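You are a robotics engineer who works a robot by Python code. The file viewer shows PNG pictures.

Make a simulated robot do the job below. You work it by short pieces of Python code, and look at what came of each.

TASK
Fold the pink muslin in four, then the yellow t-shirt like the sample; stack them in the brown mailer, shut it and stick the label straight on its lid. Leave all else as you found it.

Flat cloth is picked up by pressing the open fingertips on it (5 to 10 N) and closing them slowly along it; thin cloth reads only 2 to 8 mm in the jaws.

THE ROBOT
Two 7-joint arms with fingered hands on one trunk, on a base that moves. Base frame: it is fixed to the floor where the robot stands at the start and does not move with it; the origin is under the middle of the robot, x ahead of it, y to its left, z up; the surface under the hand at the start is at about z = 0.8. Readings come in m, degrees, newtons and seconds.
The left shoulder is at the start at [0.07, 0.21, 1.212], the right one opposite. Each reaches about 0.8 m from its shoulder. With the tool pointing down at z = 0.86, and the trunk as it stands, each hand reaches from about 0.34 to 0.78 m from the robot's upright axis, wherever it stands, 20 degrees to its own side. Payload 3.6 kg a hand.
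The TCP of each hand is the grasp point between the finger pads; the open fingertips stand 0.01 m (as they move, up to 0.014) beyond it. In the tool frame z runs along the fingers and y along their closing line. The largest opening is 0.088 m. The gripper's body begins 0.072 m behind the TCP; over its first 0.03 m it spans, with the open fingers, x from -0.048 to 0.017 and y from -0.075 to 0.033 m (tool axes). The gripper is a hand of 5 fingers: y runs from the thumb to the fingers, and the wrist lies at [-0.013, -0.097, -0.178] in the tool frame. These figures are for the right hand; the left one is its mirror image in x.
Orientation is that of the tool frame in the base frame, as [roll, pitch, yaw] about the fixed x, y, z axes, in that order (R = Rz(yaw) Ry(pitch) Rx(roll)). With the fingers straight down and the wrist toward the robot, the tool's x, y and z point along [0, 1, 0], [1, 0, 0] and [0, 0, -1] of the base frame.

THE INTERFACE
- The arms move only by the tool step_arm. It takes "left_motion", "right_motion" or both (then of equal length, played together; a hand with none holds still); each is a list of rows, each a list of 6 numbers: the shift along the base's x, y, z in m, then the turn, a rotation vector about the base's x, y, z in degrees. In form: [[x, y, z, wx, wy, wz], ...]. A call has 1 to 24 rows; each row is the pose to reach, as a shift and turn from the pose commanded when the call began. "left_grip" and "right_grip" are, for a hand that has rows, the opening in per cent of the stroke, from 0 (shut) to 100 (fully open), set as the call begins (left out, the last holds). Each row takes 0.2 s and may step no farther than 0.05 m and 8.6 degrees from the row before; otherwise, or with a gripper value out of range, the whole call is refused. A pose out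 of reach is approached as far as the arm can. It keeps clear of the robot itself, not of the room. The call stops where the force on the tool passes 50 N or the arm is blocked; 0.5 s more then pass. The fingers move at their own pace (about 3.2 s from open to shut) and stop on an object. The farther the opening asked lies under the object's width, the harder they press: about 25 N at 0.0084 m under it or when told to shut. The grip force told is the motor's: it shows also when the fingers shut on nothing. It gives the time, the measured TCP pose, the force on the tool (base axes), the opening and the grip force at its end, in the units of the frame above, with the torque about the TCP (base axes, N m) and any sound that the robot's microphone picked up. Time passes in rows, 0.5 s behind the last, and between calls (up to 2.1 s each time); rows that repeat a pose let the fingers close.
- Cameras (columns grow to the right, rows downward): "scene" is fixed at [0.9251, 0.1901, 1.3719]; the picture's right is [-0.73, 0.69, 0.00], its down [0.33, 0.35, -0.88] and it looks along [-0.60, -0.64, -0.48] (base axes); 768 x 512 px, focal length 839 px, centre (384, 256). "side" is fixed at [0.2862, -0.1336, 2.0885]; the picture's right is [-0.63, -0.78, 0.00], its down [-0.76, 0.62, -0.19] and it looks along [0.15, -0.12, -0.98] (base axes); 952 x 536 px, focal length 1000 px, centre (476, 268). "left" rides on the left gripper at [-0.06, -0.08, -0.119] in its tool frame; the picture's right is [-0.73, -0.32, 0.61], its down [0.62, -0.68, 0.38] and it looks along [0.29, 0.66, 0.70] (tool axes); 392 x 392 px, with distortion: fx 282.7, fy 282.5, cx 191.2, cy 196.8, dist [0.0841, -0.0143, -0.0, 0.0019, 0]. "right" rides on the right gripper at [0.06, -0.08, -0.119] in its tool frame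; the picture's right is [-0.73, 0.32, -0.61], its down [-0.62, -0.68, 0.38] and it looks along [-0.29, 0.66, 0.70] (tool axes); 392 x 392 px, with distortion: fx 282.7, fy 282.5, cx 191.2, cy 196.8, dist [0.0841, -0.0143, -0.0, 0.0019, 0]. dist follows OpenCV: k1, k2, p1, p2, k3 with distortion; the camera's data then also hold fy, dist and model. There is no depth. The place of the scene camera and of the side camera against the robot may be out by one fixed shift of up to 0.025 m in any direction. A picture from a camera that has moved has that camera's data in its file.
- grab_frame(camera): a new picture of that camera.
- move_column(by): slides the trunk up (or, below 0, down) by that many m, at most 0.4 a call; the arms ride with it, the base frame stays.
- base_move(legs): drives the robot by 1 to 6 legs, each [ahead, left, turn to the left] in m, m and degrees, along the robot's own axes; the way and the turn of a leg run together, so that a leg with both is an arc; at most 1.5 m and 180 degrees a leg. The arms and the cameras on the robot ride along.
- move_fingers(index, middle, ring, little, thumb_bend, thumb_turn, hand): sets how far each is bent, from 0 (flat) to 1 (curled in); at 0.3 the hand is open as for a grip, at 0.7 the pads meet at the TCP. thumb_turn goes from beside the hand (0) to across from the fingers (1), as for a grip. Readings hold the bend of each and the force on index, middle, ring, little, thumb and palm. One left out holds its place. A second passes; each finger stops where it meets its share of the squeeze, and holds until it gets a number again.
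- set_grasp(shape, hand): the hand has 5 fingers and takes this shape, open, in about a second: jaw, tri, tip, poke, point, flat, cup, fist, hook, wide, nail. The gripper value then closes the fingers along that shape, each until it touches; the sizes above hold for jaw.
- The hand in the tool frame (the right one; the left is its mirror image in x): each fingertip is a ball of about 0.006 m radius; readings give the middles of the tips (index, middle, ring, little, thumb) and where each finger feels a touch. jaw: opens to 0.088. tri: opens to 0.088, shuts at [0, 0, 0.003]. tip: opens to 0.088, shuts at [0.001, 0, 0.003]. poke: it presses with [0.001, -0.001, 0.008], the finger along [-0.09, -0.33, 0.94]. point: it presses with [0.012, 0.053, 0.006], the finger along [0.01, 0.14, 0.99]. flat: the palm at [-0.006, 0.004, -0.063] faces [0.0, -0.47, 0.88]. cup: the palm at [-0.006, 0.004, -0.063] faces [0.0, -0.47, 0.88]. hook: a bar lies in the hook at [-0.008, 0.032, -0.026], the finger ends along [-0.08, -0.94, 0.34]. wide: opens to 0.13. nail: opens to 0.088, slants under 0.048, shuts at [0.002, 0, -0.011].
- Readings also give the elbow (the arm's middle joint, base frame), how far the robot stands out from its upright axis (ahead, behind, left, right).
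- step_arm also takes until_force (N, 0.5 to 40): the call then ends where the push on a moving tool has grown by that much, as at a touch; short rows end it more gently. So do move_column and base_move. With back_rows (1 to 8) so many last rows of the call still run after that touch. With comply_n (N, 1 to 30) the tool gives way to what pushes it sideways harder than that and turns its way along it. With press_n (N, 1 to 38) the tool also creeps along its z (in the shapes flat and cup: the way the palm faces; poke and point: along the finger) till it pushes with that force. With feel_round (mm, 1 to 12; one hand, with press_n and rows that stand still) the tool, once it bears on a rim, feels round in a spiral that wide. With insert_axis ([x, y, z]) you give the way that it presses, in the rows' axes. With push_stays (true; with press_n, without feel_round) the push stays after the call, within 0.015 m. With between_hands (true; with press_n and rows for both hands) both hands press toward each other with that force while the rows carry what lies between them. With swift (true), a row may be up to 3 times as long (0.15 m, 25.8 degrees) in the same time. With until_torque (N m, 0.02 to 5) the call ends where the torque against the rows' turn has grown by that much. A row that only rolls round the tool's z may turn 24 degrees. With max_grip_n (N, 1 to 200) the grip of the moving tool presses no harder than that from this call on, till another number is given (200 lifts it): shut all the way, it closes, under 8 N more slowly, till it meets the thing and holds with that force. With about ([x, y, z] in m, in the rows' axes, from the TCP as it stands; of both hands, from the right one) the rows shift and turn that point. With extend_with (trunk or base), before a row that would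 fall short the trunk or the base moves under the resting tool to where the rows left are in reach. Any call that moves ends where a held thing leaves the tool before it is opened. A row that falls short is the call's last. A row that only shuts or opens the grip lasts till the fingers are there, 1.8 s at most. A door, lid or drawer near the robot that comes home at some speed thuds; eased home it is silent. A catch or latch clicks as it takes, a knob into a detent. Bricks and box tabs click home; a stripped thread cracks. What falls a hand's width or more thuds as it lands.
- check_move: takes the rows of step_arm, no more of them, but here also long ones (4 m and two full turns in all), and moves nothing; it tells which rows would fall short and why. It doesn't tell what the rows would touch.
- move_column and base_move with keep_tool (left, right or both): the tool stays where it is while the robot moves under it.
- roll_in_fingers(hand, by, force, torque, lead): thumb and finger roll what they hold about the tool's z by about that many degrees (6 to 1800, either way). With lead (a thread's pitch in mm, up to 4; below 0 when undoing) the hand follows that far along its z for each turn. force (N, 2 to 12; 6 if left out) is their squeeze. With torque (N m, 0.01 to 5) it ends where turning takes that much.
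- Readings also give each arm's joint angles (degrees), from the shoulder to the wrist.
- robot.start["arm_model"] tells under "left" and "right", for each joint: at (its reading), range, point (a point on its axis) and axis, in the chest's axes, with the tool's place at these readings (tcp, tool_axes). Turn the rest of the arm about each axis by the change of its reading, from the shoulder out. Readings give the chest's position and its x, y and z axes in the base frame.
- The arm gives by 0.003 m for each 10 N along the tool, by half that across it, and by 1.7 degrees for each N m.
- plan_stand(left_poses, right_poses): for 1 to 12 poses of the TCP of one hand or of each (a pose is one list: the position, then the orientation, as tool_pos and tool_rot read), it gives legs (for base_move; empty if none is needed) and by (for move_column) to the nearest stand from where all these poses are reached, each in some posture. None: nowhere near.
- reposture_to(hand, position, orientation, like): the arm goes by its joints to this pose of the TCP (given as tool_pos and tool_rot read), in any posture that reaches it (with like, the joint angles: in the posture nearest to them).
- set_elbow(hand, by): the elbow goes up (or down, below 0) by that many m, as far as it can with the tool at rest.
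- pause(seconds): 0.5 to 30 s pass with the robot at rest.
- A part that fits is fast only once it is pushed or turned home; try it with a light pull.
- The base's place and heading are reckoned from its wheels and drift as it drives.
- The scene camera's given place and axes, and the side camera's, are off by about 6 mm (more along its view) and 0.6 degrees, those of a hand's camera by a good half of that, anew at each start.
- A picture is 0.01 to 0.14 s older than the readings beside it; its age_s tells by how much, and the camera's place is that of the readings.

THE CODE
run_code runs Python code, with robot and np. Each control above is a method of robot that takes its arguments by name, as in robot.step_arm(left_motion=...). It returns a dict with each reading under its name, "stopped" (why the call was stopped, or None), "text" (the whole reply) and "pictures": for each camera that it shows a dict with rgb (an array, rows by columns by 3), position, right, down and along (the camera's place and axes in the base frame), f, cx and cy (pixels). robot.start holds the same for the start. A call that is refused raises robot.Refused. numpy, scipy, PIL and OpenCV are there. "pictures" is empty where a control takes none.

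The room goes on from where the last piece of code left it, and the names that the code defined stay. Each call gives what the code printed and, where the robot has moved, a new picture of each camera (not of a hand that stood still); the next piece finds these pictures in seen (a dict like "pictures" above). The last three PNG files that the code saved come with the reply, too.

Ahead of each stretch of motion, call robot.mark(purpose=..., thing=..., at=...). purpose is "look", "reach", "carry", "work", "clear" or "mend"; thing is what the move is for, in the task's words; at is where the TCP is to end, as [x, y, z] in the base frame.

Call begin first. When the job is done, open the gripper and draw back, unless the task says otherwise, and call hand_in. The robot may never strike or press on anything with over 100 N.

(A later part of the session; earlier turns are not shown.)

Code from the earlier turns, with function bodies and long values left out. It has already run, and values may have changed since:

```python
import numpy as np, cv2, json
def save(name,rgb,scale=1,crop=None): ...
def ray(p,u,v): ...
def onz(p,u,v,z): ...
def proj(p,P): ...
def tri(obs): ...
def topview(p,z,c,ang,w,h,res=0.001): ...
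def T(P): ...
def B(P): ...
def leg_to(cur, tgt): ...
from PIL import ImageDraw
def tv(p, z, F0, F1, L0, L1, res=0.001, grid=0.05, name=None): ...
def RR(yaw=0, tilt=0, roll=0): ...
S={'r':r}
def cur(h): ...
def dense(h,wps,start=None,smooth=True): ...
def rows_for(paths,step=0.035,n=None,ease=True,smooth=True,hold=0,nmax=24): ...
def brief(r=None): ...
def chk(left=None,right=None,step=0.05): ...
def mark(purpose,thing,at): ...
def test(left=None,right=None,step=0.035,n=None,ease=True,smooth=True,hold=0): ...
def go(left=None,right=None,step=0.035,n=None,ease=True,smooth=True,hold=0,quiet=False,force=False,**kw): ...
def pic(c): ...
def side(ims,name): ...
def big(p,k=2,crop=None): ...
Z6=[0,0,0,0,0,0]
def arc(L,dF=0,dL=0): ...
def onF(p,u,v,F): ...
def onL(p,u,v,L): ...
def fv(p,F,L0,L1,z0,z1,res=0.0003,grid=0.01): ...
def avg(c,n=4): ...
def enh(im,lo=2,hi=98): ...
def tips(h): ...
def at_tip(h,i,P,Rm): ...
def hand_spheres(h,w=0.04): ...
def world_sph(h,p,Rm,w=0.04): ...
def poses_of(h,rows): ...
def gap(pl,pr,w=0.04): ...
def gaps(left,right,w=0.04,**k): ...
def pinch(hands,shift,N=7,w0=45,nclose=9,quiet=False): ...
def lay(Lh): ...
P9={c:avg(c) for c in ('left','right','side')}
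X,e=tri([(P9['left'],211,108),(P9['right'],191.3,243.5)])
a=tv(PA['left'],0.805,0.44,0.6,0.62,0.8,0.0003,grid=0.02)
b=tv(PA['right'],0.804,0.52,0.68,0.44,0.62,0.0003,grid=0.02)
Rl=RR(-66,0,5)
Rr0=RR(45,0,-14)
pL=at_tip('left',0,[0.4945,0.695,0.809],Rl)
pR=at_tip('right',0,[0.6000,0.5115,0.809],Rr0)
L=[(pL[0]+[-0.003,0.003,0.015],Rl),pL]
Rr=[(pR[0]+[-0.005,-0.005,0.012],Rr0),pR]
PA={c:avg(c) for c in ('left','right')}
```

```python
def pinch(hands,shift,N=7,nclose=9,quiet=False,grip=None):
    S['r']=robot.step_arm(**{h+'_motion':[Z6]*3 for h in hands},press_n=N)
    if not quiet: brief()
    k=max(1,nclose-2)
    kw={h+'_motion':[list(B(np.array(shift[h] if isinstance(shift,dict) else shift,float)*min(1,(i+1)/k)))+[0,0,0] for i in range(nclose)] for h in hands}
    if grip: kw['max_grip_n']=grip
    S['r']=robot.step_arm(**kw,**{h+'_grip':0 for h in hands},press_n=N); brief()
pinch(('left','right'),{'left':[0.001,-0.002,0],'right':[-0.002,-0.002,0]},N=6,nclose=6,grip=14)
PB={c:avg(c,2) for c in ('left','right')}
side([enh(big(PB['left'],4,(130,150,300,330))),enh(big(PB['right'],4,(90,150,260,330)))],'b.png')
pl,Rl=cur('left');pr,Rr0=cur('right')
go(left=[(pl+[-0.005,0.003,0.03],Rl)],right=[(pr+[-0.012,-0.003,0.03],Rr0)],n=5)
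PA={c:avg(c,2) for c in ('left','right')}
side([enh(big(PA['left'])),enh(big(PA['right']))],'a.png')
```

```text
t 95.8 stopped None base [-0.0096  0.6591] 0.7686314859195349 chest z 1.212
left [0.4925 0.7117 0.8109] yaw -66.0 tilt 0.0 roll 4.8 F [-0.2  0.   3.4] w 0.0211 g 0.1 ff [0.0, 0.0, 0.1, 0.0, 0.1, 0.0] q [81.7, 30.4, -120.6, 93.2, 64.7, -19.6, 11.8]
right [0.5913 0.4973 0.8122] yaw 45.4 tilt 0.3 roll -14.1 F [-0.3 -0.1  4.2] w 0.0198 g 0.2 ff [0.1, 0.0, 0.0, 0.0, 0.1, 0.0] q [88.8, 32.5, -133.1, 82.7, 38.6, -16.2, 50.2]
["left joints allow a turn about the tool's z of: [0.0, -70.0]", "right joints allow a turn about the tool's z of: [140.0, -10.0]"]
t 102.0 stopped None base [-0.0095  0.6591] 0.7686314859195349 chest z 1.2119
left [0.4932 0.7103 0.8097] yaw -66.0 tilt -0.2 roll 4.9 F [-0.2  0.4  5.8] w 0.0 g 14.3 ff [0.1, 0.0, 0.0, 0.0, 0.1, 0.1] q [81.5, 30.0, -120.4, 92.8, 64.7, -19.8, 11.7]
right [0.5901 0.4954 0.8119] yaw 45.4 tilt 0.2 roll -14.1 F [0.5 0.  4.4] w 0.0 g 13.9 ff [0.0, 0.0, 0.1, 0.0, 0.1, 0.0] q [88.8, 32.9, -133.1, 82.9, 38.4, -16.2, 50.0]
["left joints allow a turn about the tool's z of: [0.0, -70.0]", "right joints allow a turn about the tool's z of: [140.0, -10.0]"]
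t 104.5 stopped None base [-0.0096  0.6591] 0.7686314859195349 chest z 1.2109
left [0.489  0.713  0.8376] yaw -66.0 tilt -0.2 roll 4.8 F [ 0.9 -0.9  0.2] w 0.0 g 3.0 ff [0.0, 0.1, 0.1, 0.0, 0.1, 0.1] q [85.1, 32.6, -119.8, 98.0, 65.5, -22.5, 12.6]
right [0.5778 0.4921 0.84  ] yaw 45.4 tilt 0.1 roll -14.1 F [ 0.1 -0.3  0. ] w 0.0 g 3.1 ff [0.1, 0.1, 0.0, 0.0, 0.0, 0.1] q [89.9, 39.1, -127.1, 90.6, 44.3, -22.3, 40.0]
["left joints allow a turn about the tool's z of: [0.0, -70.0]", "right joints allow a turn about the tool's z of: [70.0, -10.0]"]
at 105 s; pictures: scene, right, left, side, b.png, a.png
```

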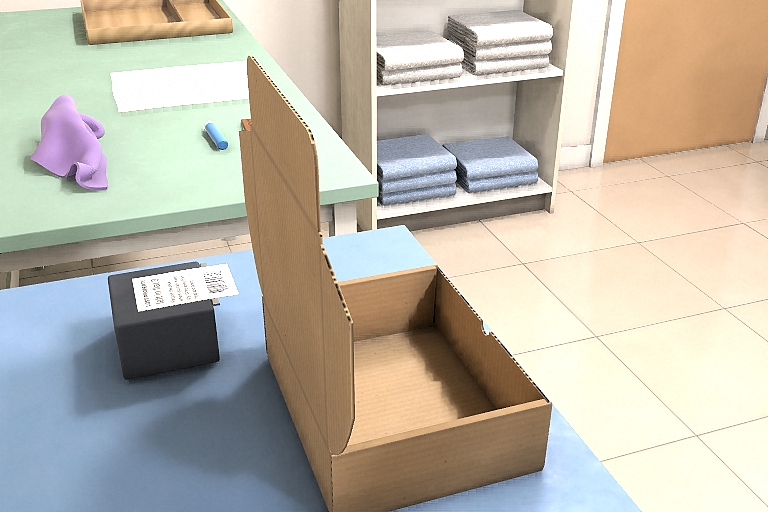

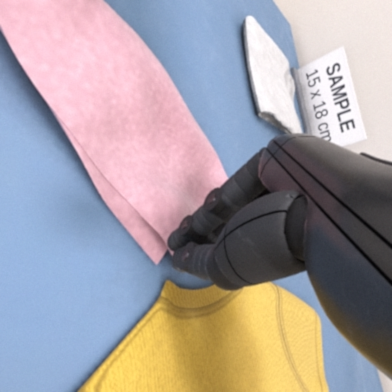

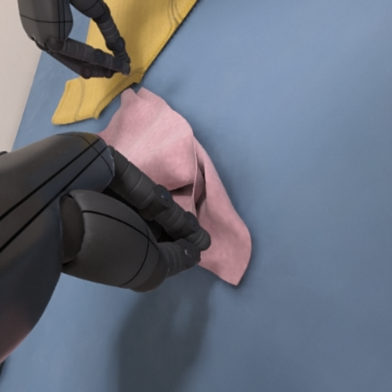

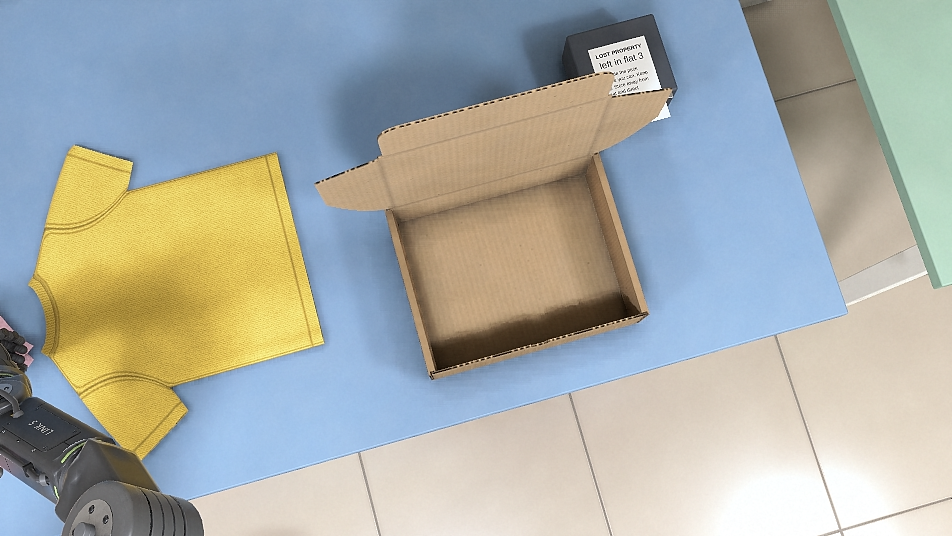

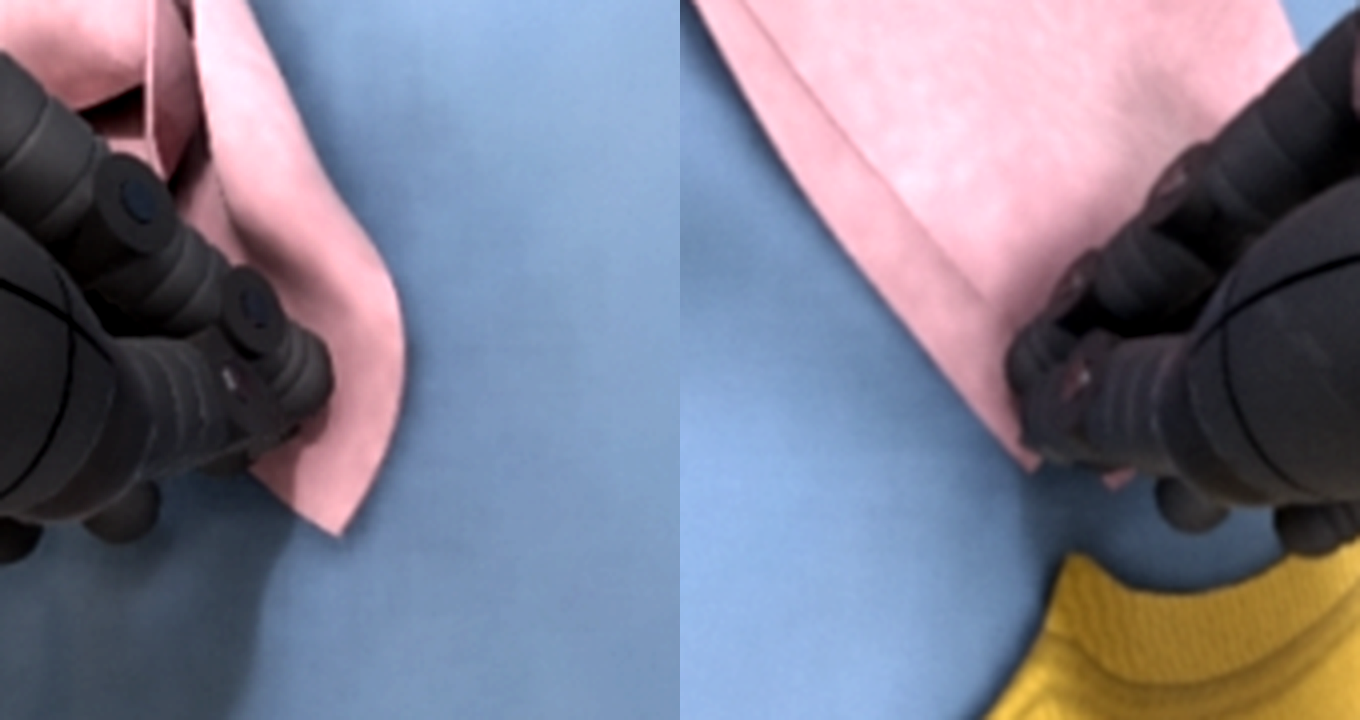

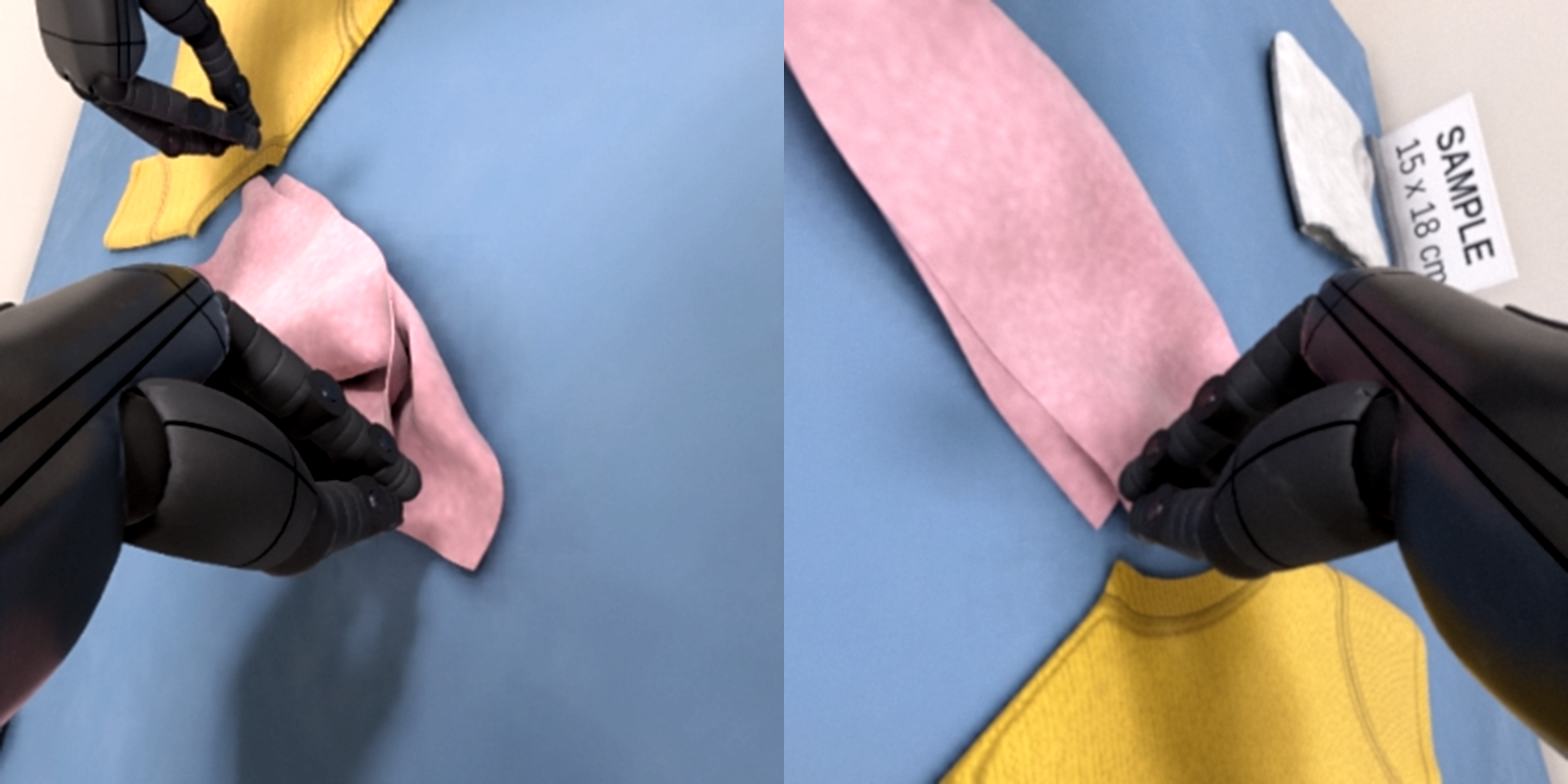

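```python
a=tv(PA['left'],0.804,0.44,0.6,0.60,0.78,0.0003,grid=0.02);b=tv(PA['right'],0.803,0.52,0.68,0.44,0.62,0.0003,grid=0.02)
side([a,b],'b.png')
```

```text
at 105 s; pictures: b.png
```

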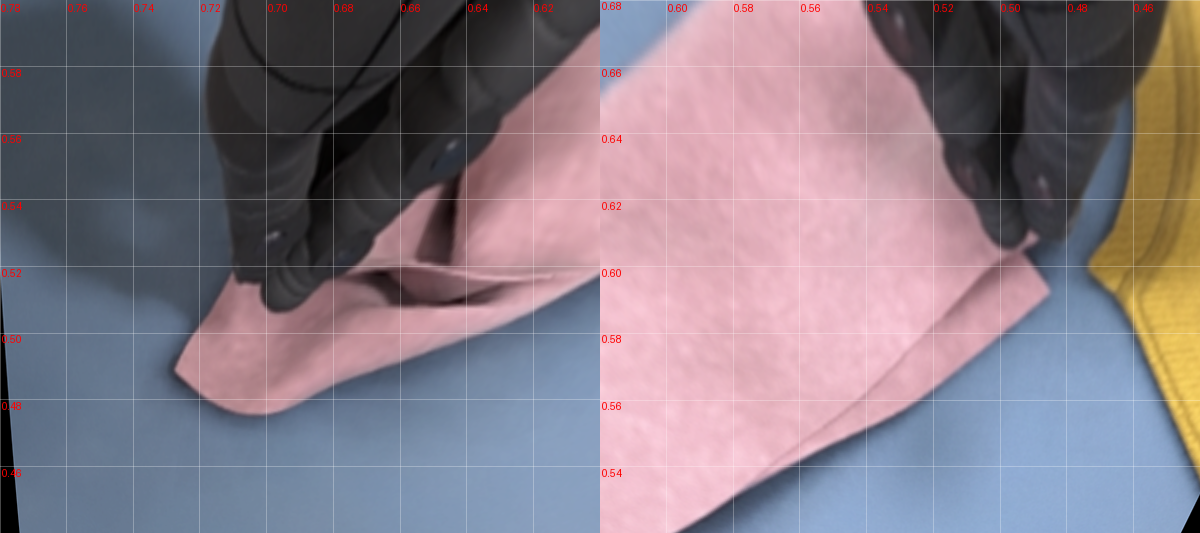

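```python
Rl=RR(-80,1.5,0);Rr0=RR(39,1.5,0)
nn=np.array([0.777,0.63,0])
thumb=np.array([0.582,0.505,0]); pR=thumb+0.0128*nn+[0,0,0.812]
go(left=[([0.491,0.699,0.835],Rl),([0.491,0.697,0.8125],Rl)],right=[(pR+[0,0,0.022],Rr0),(pR,Rr0)],n=7,left_grip=32,right_grip=15,max_grip_n=200)
print(tips('left'),tips('right'))
S['r']=robot.step_arm(right_motion=[Z6]*3,press_n=6);brief()
rows=[list(B(nn*0.019*min(1,(i+1)/7)))+[0,0,0] for i in range(8)]
S['r']=robot.step_arm(right_motion=rows,press_n=6,right_grip=58);brief()
print(tips('right'))
PA={c:avg(c,2) for c in ('left','right')}
side([enh(big(PA['left'],4,(130,150,300,330))),enh(big(PA['right'],4,(90,150,260,330)))],'a.png')
```

```text
t 108.9 stopped None base [-0.0096  0.6591] 0.7686314859195349 chest z 1.2125
left [0.4899 0.6966 0.8121] yaw -79.9 tilt 1.6 roll -0.1 F [ 0.4 -0.8  0.8] w 0.0291 g 0.0 ff [0.1, 0.1, 0.0, 0.1, 0.0, 0.1] q [75.9, 29.4, -111.3, 84.2, 107.7, -27.3, -42.2]
right [0.592  0.5128 0.8122] yaw 38.8 tilt 1.4 roll -0.2 F [-0.3 -0.7  1.1] w 0.0115 g 0.0 ff [0.1, 0.0, 0.0, 0.0, 0.1, 0.0] q [82.3, 35.0, -121.6, 76.9, 79.3, -15.5, 15.9]
["left joints allow a turn about the tool's z of: [70.0, 0.0]", "right joints allow a turn about the tool's z of: [0.0, 0.0]"]
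[[0.4882 0.6752 0.8098]
 [0.5023 0.6777 0.8084]
 [0.5159 0.6813 0.812 ]
 [0.5291 0.6813 0.823 ]
 [0.4862 0.7166 0.8097]] [[0.5984 0.5246 0.81  ]
 [0.6071 0.5139 0.8089]
 [0.6163 0.5024 0.8125]
 [0.6267 0.493  0.822 ]
 [0.5814 0.5049 0.8084]]
t 110.1 stopped None base [-0.0096  0.6591] 0.7686314859195349 chest z 1.2125
left [0.4901 0.6968 0.8124] yaw -79.9 tilt 1.6 roll -0.1 F [ 0.3 -0.6  0.9] w 0.0291 g 0.1 ff [0.0, 0.0, 0.0, 0.0, 0.0, 0.1] q [75.9, 29.4, -111.2, 84.1, 107.7, -27.3, -42.3]
right [0.5925 0.5126 0.8109] yaw 38.7 tilt 1.4 roll -0.2 F [-0.5 -0.6  3.6] w 0.015 g 0.1 ff [0.0, 0.1, 0.0, 0.1, 0.1, 0.0] q [82.1, 34.8, -121.5, 76.4, 79.8, -15.4, 15.4]
["right joints allow a turn about the tool's z of: [0.0, 0.0]"]
t 112.3 stopped None base [-0.0095  0.6591] 0.7686314859195349 chest z 1.2125
left [0.4901 0.6969 0.8125] yaw -79.9 tilt 1.6 roll 0.0 F [0.3 0.  0.9] w 0.0291 g 0.1 ff [0.0, 0.1, 0.0, 0.0, 0.0, 0.0] q [75.9, 29.4, -111.2, 84.1, 107.7, -27.3, -42.2]
right [0.6074 0.5251 0.8102] yaw 38.8 tilt 1.1 roll -0.2 F [-0.8 -0.8  5.3] w 0.0563 g 0.1 ff [0.0, 0.0, 0.1, 0.1, 0.0, 0.0] q [80.8, 31.4, -119.8, 71.3, 86.7, -16.7, 8.5]
["right joints allow a turn about the tool's z of: [0.0, 0.0]"]
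[[0.629  0.5496 0.8078]
 [0.6384 0.5382 0.8071]
 [0.6465 0.5271 0.8089]
 [0.6566 0.518  0.8207]
 [0.5767 0.4999 0.8068]]
at 112 s; pictures: scene, right, left, side, a.png
```

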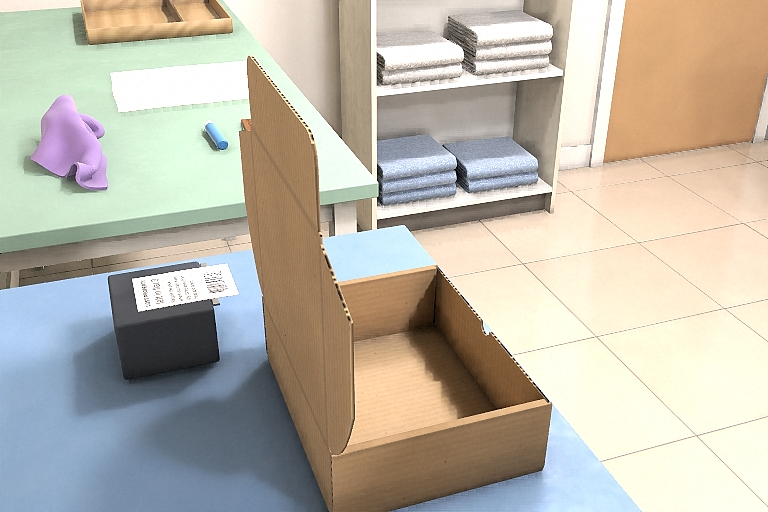

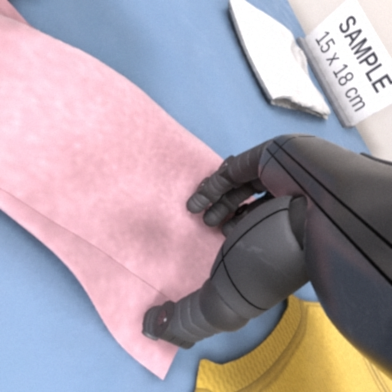

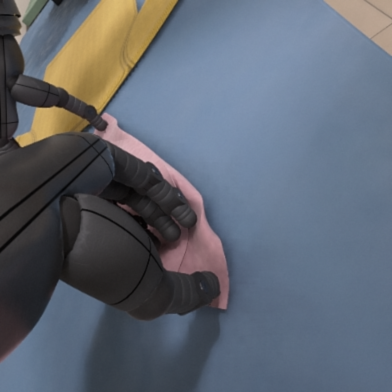

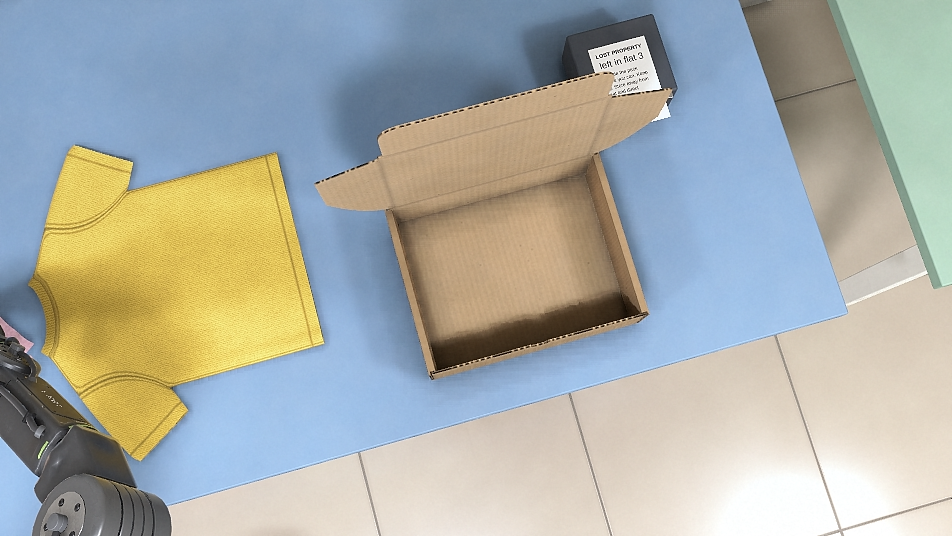

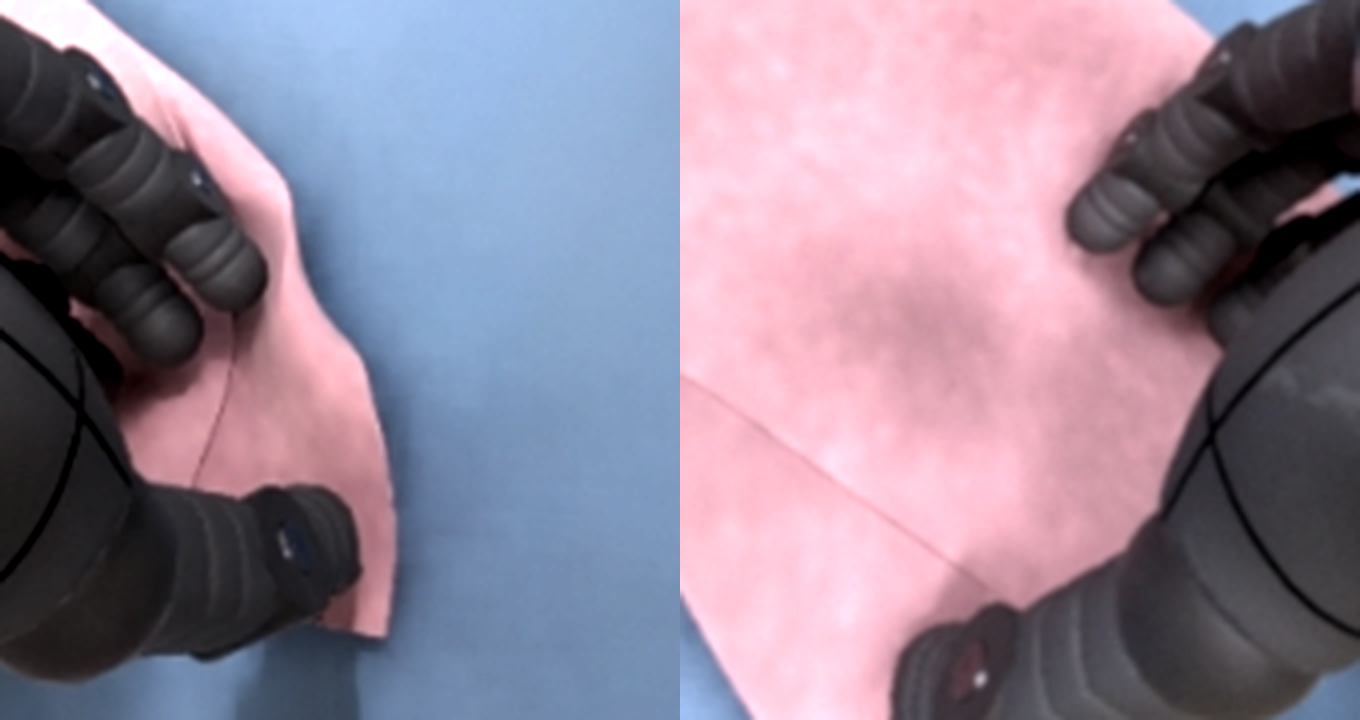

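```python
def tvm(h,p,z,F0,F1,L0,L1,res=0.0003,grid=0.02,hands=('left','right')):
    im=tv(p,z,F0,F1,L0,L1,res,grid=grid); d=ImageDraw.Draw(im)
    for hh in hands:
        for i,t in enumerate(tips(hh)):
            x=(L1-t[1])/res;y=(F1-t[0])/res;r_=0.006/res; d.ellipse([x-r_,y-r_,x+r_,y+r_],outline=(0,255,0) if i==4 else (255,255,0))
    return im
a=tvm('left',PA['left'],0.803,0.44,0.6,0.58,0.76);b=tvm('right',PA['right'],0.803,0.52,0.68,0.44,0.62)
side([a,b],'b.png')
```

```text
at 112 s; pictures: b.png
```

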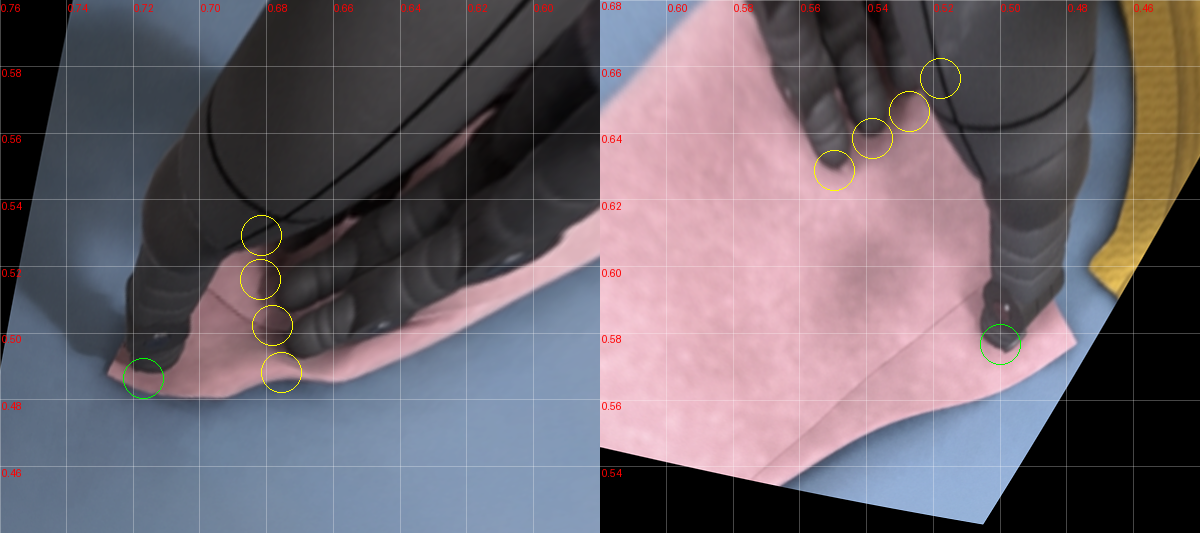

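```python
rows=[list(B((-nn*0.014+np.array([-0.004,0.004,0]))*min(1,(i+1)/4)))+[0,0,0] for i in range(5)]
S['r']=robot.step_arm(right_motion=rows,press_n=5,right_grip=93);brief()
PA={c:avg(c,2) for c in ('left','right')}
a=tvm('left',PA['left'],0.803,0.44,0.6,0.58,0.76);b=tvm('right',PA['right'],0.803,0.50,0.66,0.42,0.60)
side([a,b],'b.png')
```

```text
t 113.9 stopped None base [-0.0096  0.6591] 0.7686314859195349 chest z 1.2125
left [0.49   0.6968 0.8126] yaw -79.9 tilt 1.6 roll 0.0 F [ 0.7 -0.9  0.5] w 0.0291 g 0.0 ff [0.1, 0.1, 0.0, 0.0, 0.0, 0.0] q [75.9, 29.4, -111.2, 84.1, 107.7, -27.3, -42.3]
right [0.5924 0.5195 0.8096] yaw 38.7 tilt 1.2 roll -0.2 F [-0.9 -1.2  6.5] w 0.0784 g 0.0 ff [0.0, 0.1, 0.1, 0.0, 0.0, 0.1] q [81.5, 33.9, -120.9, 76.0, 77.9, -16.1, 17.3]
["right joints allow a turn about the tool's z of: [0.0, 0.0]"]
at 114 s; pictures: scene, right, side, b.png
```

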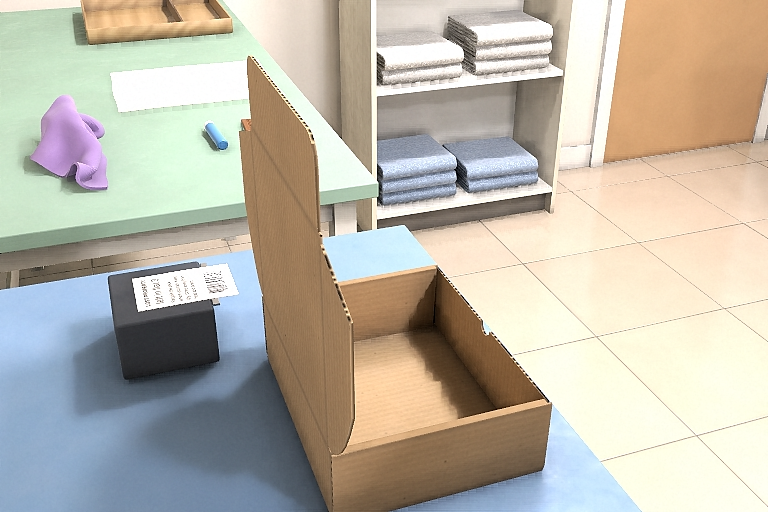

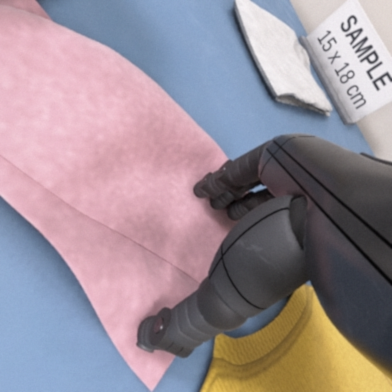

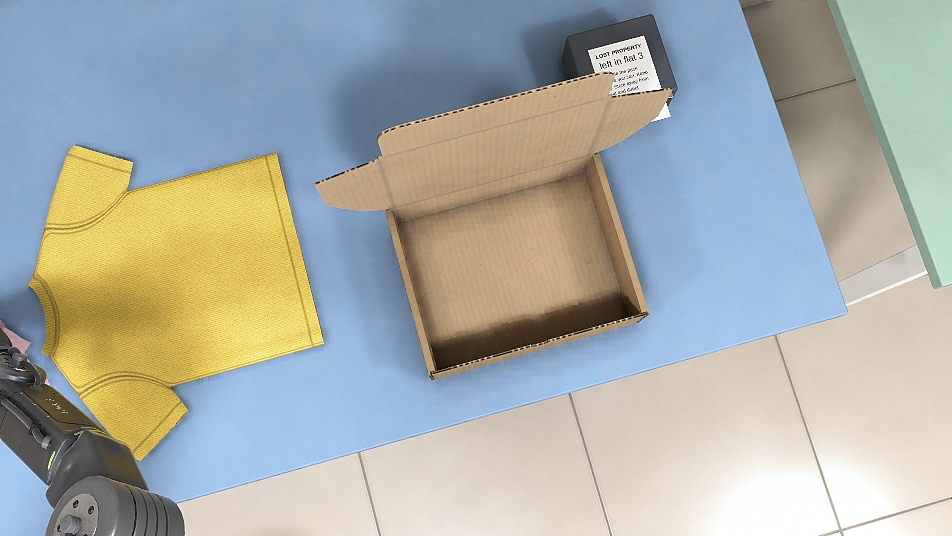

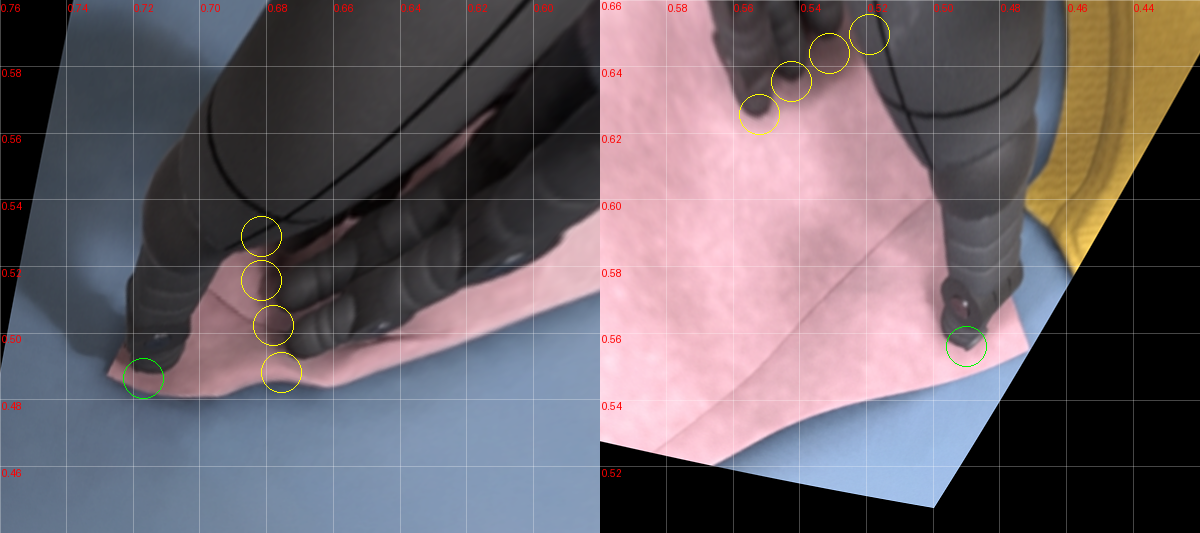

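```python
yl=cur('left')[1][:,1].copy(); yl[2]=0
S['r']=robot.step_arm(left_motion=[Z6]*3,press_n=6)
rows=[list(B((-yl*0.011+np.array([-0.002,0,0]))*min(1,(i+1)/3)))+[0,0,0] for i in range(4)]
S['r']=robot.step_arm(left_motion=rows,press_n=6,left_grip=58);brief()
PA={c:avg(c,2) for c in ('left','right')}
a=tvm('left',PA['left'],0.803,0.44,0.6,0.60,0.78);b=tvm('right',PA['right'],0.803,0.50,0.66,0.42,0.60)
side([a,b],'b.png')
```

```text
t 118.0 stopped None base [-0.0096  0.659 ] 0.7686314859195349 chest z 1.2125
left [0.4874 0.7062 0.8107] yaw -79.8 tilt 1.5 roll 0.0 F [ 1.6 -5.1  6.7] w 0.0528 g 6.5 ff [0.1, 0.0, 0.0, 0.0, 0.0, 0.0] q [75.5, 30.9, -110.9, 84.9, 107.5, -27.5, -43.0]
right [0.5921 0.5201 0.8097] yaw 38.6 tilt 1.1 roll -0.1 F [-1.   1.8  5.8] w 0.073 g 0.1 ff [0.0, 0.0, 0.0, 0.1, 0.0, 0.0] q [81.5, 33.8, -120.9, 76.0, 78.0, -16.2, 17.4]
["left joints allow a turn about the tool's z of: [70.0, 0.0]"]
at 119 s; pictures: scene, left, side, b.png
```

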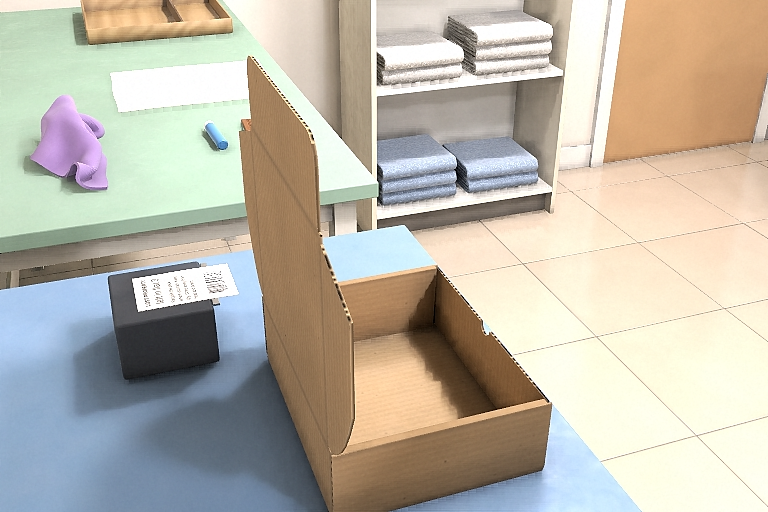

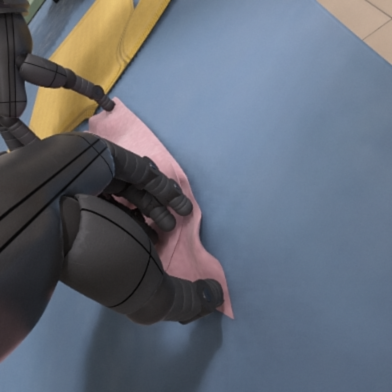

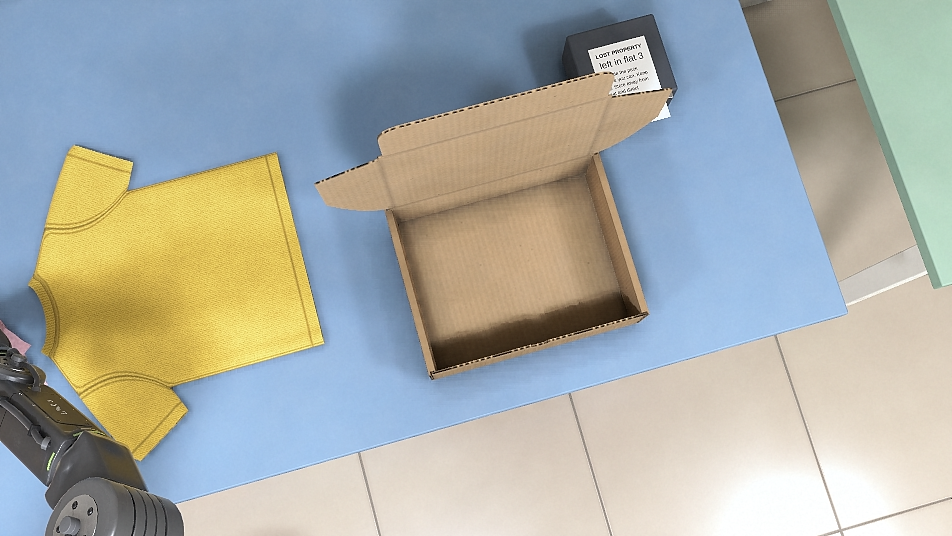

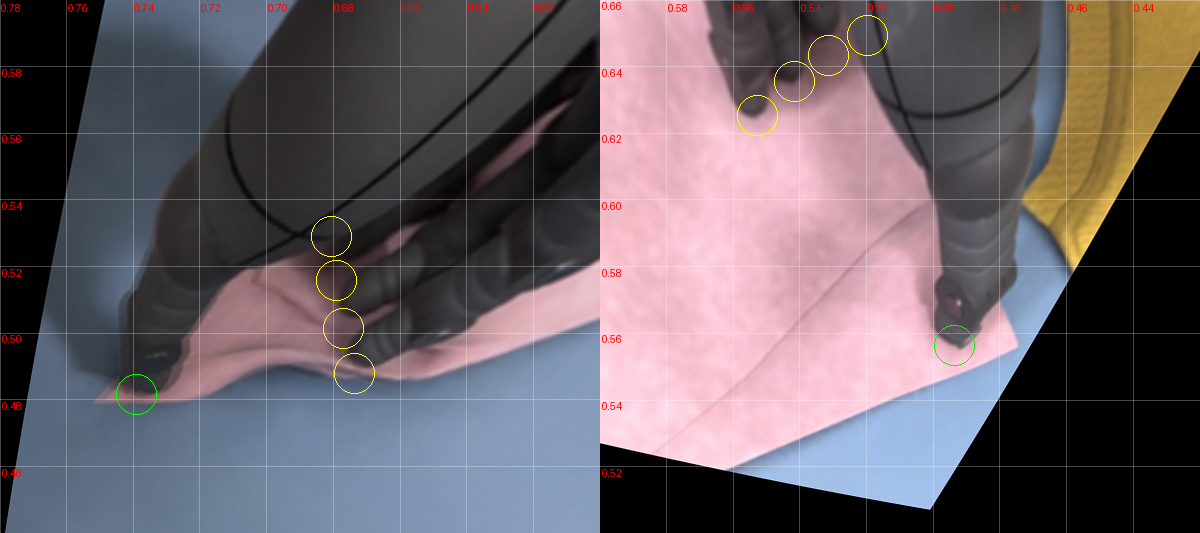

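```python
pl,Rl=cur('left');pr,Rr0=cur('right')
Rl2=RR(-80,1.5);Rr2=RR(28,1.5)
n2=np.array([np.cos(np.radians(28)),np.sin(np.radians(28)),0])
tR=np.array([0.5545,0.493,0])+0.017*n2
go(left=[(pl+[0,0,0.008],Rl)],right=[(pr+[0,0,0.008],Rr0)],n=2,quiet=True)
go(left=[([0.4885,0.717,0.820],Rl2)],right=[(tR+[0,0,0.820],Rr2)],n=9,left_grip=29,right_grip=25)
PA={c:avg(c,2) for c in ('left','right')}
a=tvm('left',PA['left'],0.803,0.44,0.6,0.60,0.78);b=tvm('right',PA['right'],0.803,0.50,0.66,0.42,0.60)
side([a,b],'b.png')
```

```text
t 124.4 stopped None base [-0.0096  0.6591] 0.7686314859195349 chest z 1.2125
left [0.4882 0.7174 0.8196] yaw -79.9 tilt 1.6 roll -0.1 F [ 0.2 -0.4  0.3] w 0.025 g 0.0 ff [0.1, 0.0, 0.0, 0.1, 0.1, 0.0] q [76.0, 33.2, -110.0, 86.7, 107.7, -28.8, -43.8]
right [0.5687 0.5003 0.8205] yaw 28.2 tilt 1.3 roll 0.0 F [-0.6  0.2  0.6] w 0.0218 g 0.1 ff [0.0, 0.0, 0.0, 0.0, 0.1, 0.0] q [76.7, 42.7, -110.7, 88.3, 48.4, -27.6, 46.4]
["left joints allow a turn about the tool's z of: [80.0, 0.0]", "right joints allow a turn about the tool's z of: [130.0, -10.0]"]
at 124 s; pictures: scene, right, left, side, b.png
```

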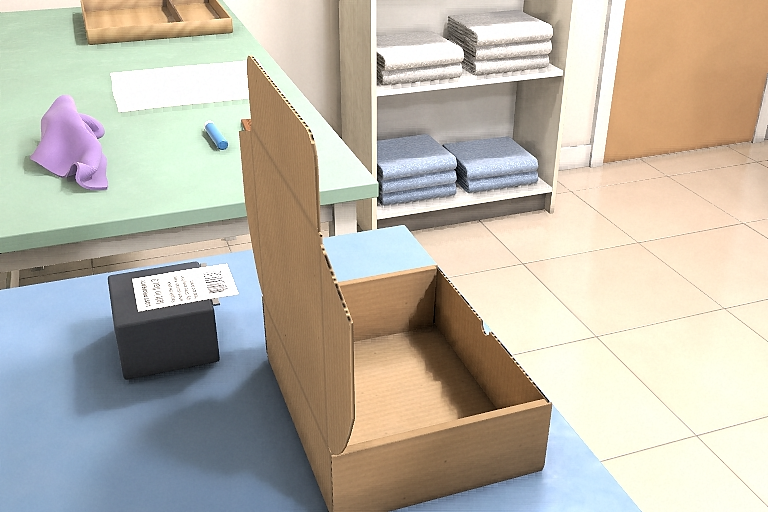

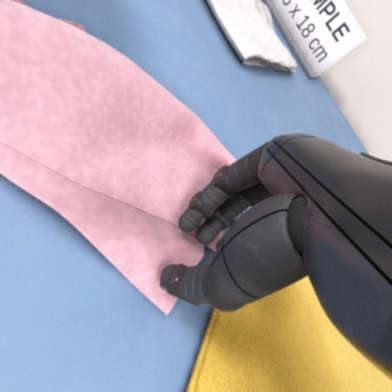

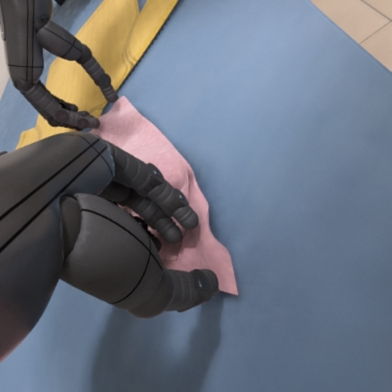

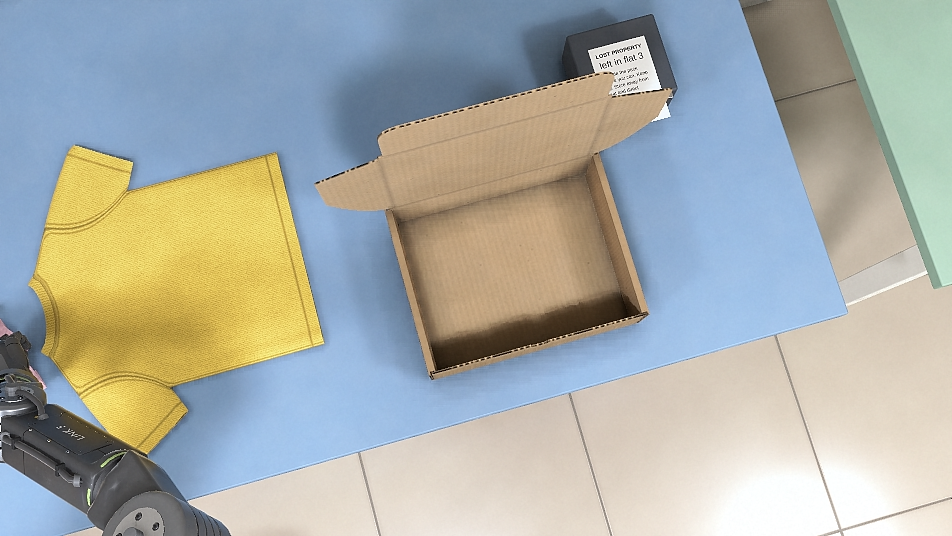

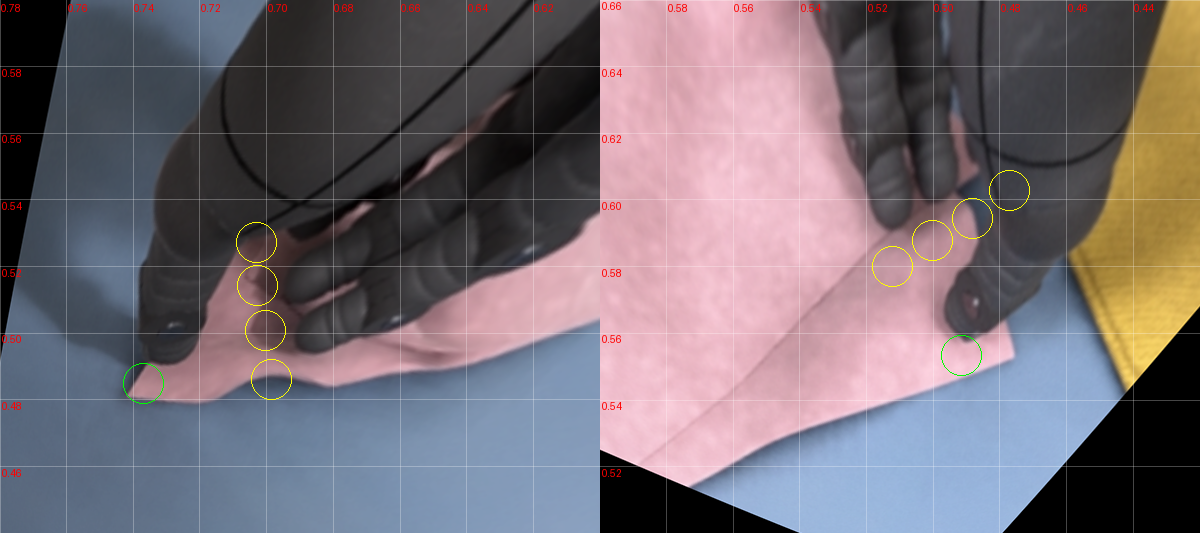

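```python
def pinch(hands,shift,N=9,nclose=9,quiet=False,npress=4):
    S['r']=robot.step_arm(**{h+'_motion':[Z6]*npress for h in hands},press_n=N)
    if not quiet: brief()
    k=max(1,nclose-2)
    kw={h+'_motion':[list(B(np.array(shift[h] if isinstance(shift,dict) else shift,float)*min(1,(i+1)/k)))+[0,0,0] for i in range(nclose)] for h in hands}
    S['r']=robot.step_arm(**kw,**{h+'_grip':0 for h in hands},press_n=N); brief()
pl,_=cur('left');pr,_=cur('right')
go(left=[([0.4892,0.7128,0.8112],Rl2)],right=[([pr[0]+0.0005,pr[1]+0.001,0.8112],Rr2)],n=3,left_grip=24,quiet=True)
pinch(('left','right'),[0,0,0],nclose=6)
PB={c:avg(c,2) for c in ('left','right')}
side([enh(big(PB['left'],4,(130,150,300,330))),enh(big(PB['right'],4,(90,150,260,330)))],'b.png')
pl,Rl=cur('left');pr,Rr0=cur('right')
go(left=[(pl+[0,0.002,0.035],Rl)],right=[(pr+[-0.006,0.006,0.035],Rr0)],n=5)
PA={c:avg(c,2) for c in ('left','right')}
side([enh(big(PA['left'])),enh(big(PA['right']))],'a.png')
```

```text
t 126.9 stopped None base [-0.0096  0.6591] 0.7686314859195349 chest z 1.2125
left [0.4888 0.7117 0.8096] yaw -79.9 tilt 1.7 roll 0.1 F [ 0.3 -1.   7. ] w 0.0189 g 2.3 ff [0.1, 0.0, 0.1, 0.1, 0.0, 0.0] q [74.2, 31.7, -109.2, 84.2, 107.9, -28.6, -45.1]
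right [0.5688 0.502  0.8109] yaw 28.2 tilt 1.2 roll 0.0 F [-1.1 -1.8  8. ] w 0.023 g 0.0 ff [0.0, 0.0, 0.1, 0.1, 0.0, 0.1] q [75.4, 41.5, -110.6, 86.2, 48.3, -26.7, 46.2]
["left joints allow a turn about the tool's z of: [70.0, 0.0]", "right joints allow a turn about the tool's z of: [130.0, -10.0]"]
t 128.1 stopped stopped in row 1 (left hand): the held thing left the tool; the commanded pose is now the measured one base [-0.0095  0.6591] 0.7686314859195349 chest z 1.2125
left [0.4901 0.7112 0.8099] yaw -79.9 tilt 1.4 roll 0.3 F [ 1.3 -0.3  6.4] w 0.0019 g 0.0 ff [0.1, 0.1, 0.0, 0.1, 0.1, 0.1] q [74.6, 31.5, -109.6, 84.5, 107.1, -28.4, -44.1]
right [0.5696 0.5028 0.8118] yaw 28.2 tilt 1.3 roll 0.0 F [-1.3 -0.2  6. ] w 0.0 g 0.0 ff [0.0, 0.1, 0.1, 0.1, 0.0, 0.0] q [75.4, 41.7, -110.4, 86.6, 48.0, -26.9, 46.3]
["left joints allow a turn about the tool's z of: [70.0, 0.0]", "right joints allow a turn about the tool's z of: [130.0, -10.0]", 'stopped in row 1 (left hand): the held thing left the tool; the commanded pose is now the measured one']
t 131.4 stopped None base [-0.0096  0.6591] 0.7686314859195349 chest z 1.2125
left [0.4893 0.7135 0.8428] yaw -79.9 tilt 1.3 roll 0.3 F [0.2 0.1 0.4] w 0.0 g 3.0 ff [0.1, 0.1, 0.0, 0.1, 0.0, 0.0] q [78.8, 33.9, -109.6, 89.6, 105.4, -30.4, -39.4]
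right [0.5643 0.508  0.8454] yaw 28.2 tilt 1.3 roll 0.1 F [-0.6 -0.6 -0.1] w 0.0 g 24.7 ff [0.0, 0.1, 0.0, 0.0, 0.0, 0.0] q [78.8, 44.2, -109.2, 92.8, 49.5, -31.5, 46.3]
["left joints allow a turn about the tool's z of: [80.0, 0.0]", "right joints allow a turn about the tool's z of: [130.0, -10.0]"]
at 131 s; pictures: scene, right, left, side, b.png, a.png
```

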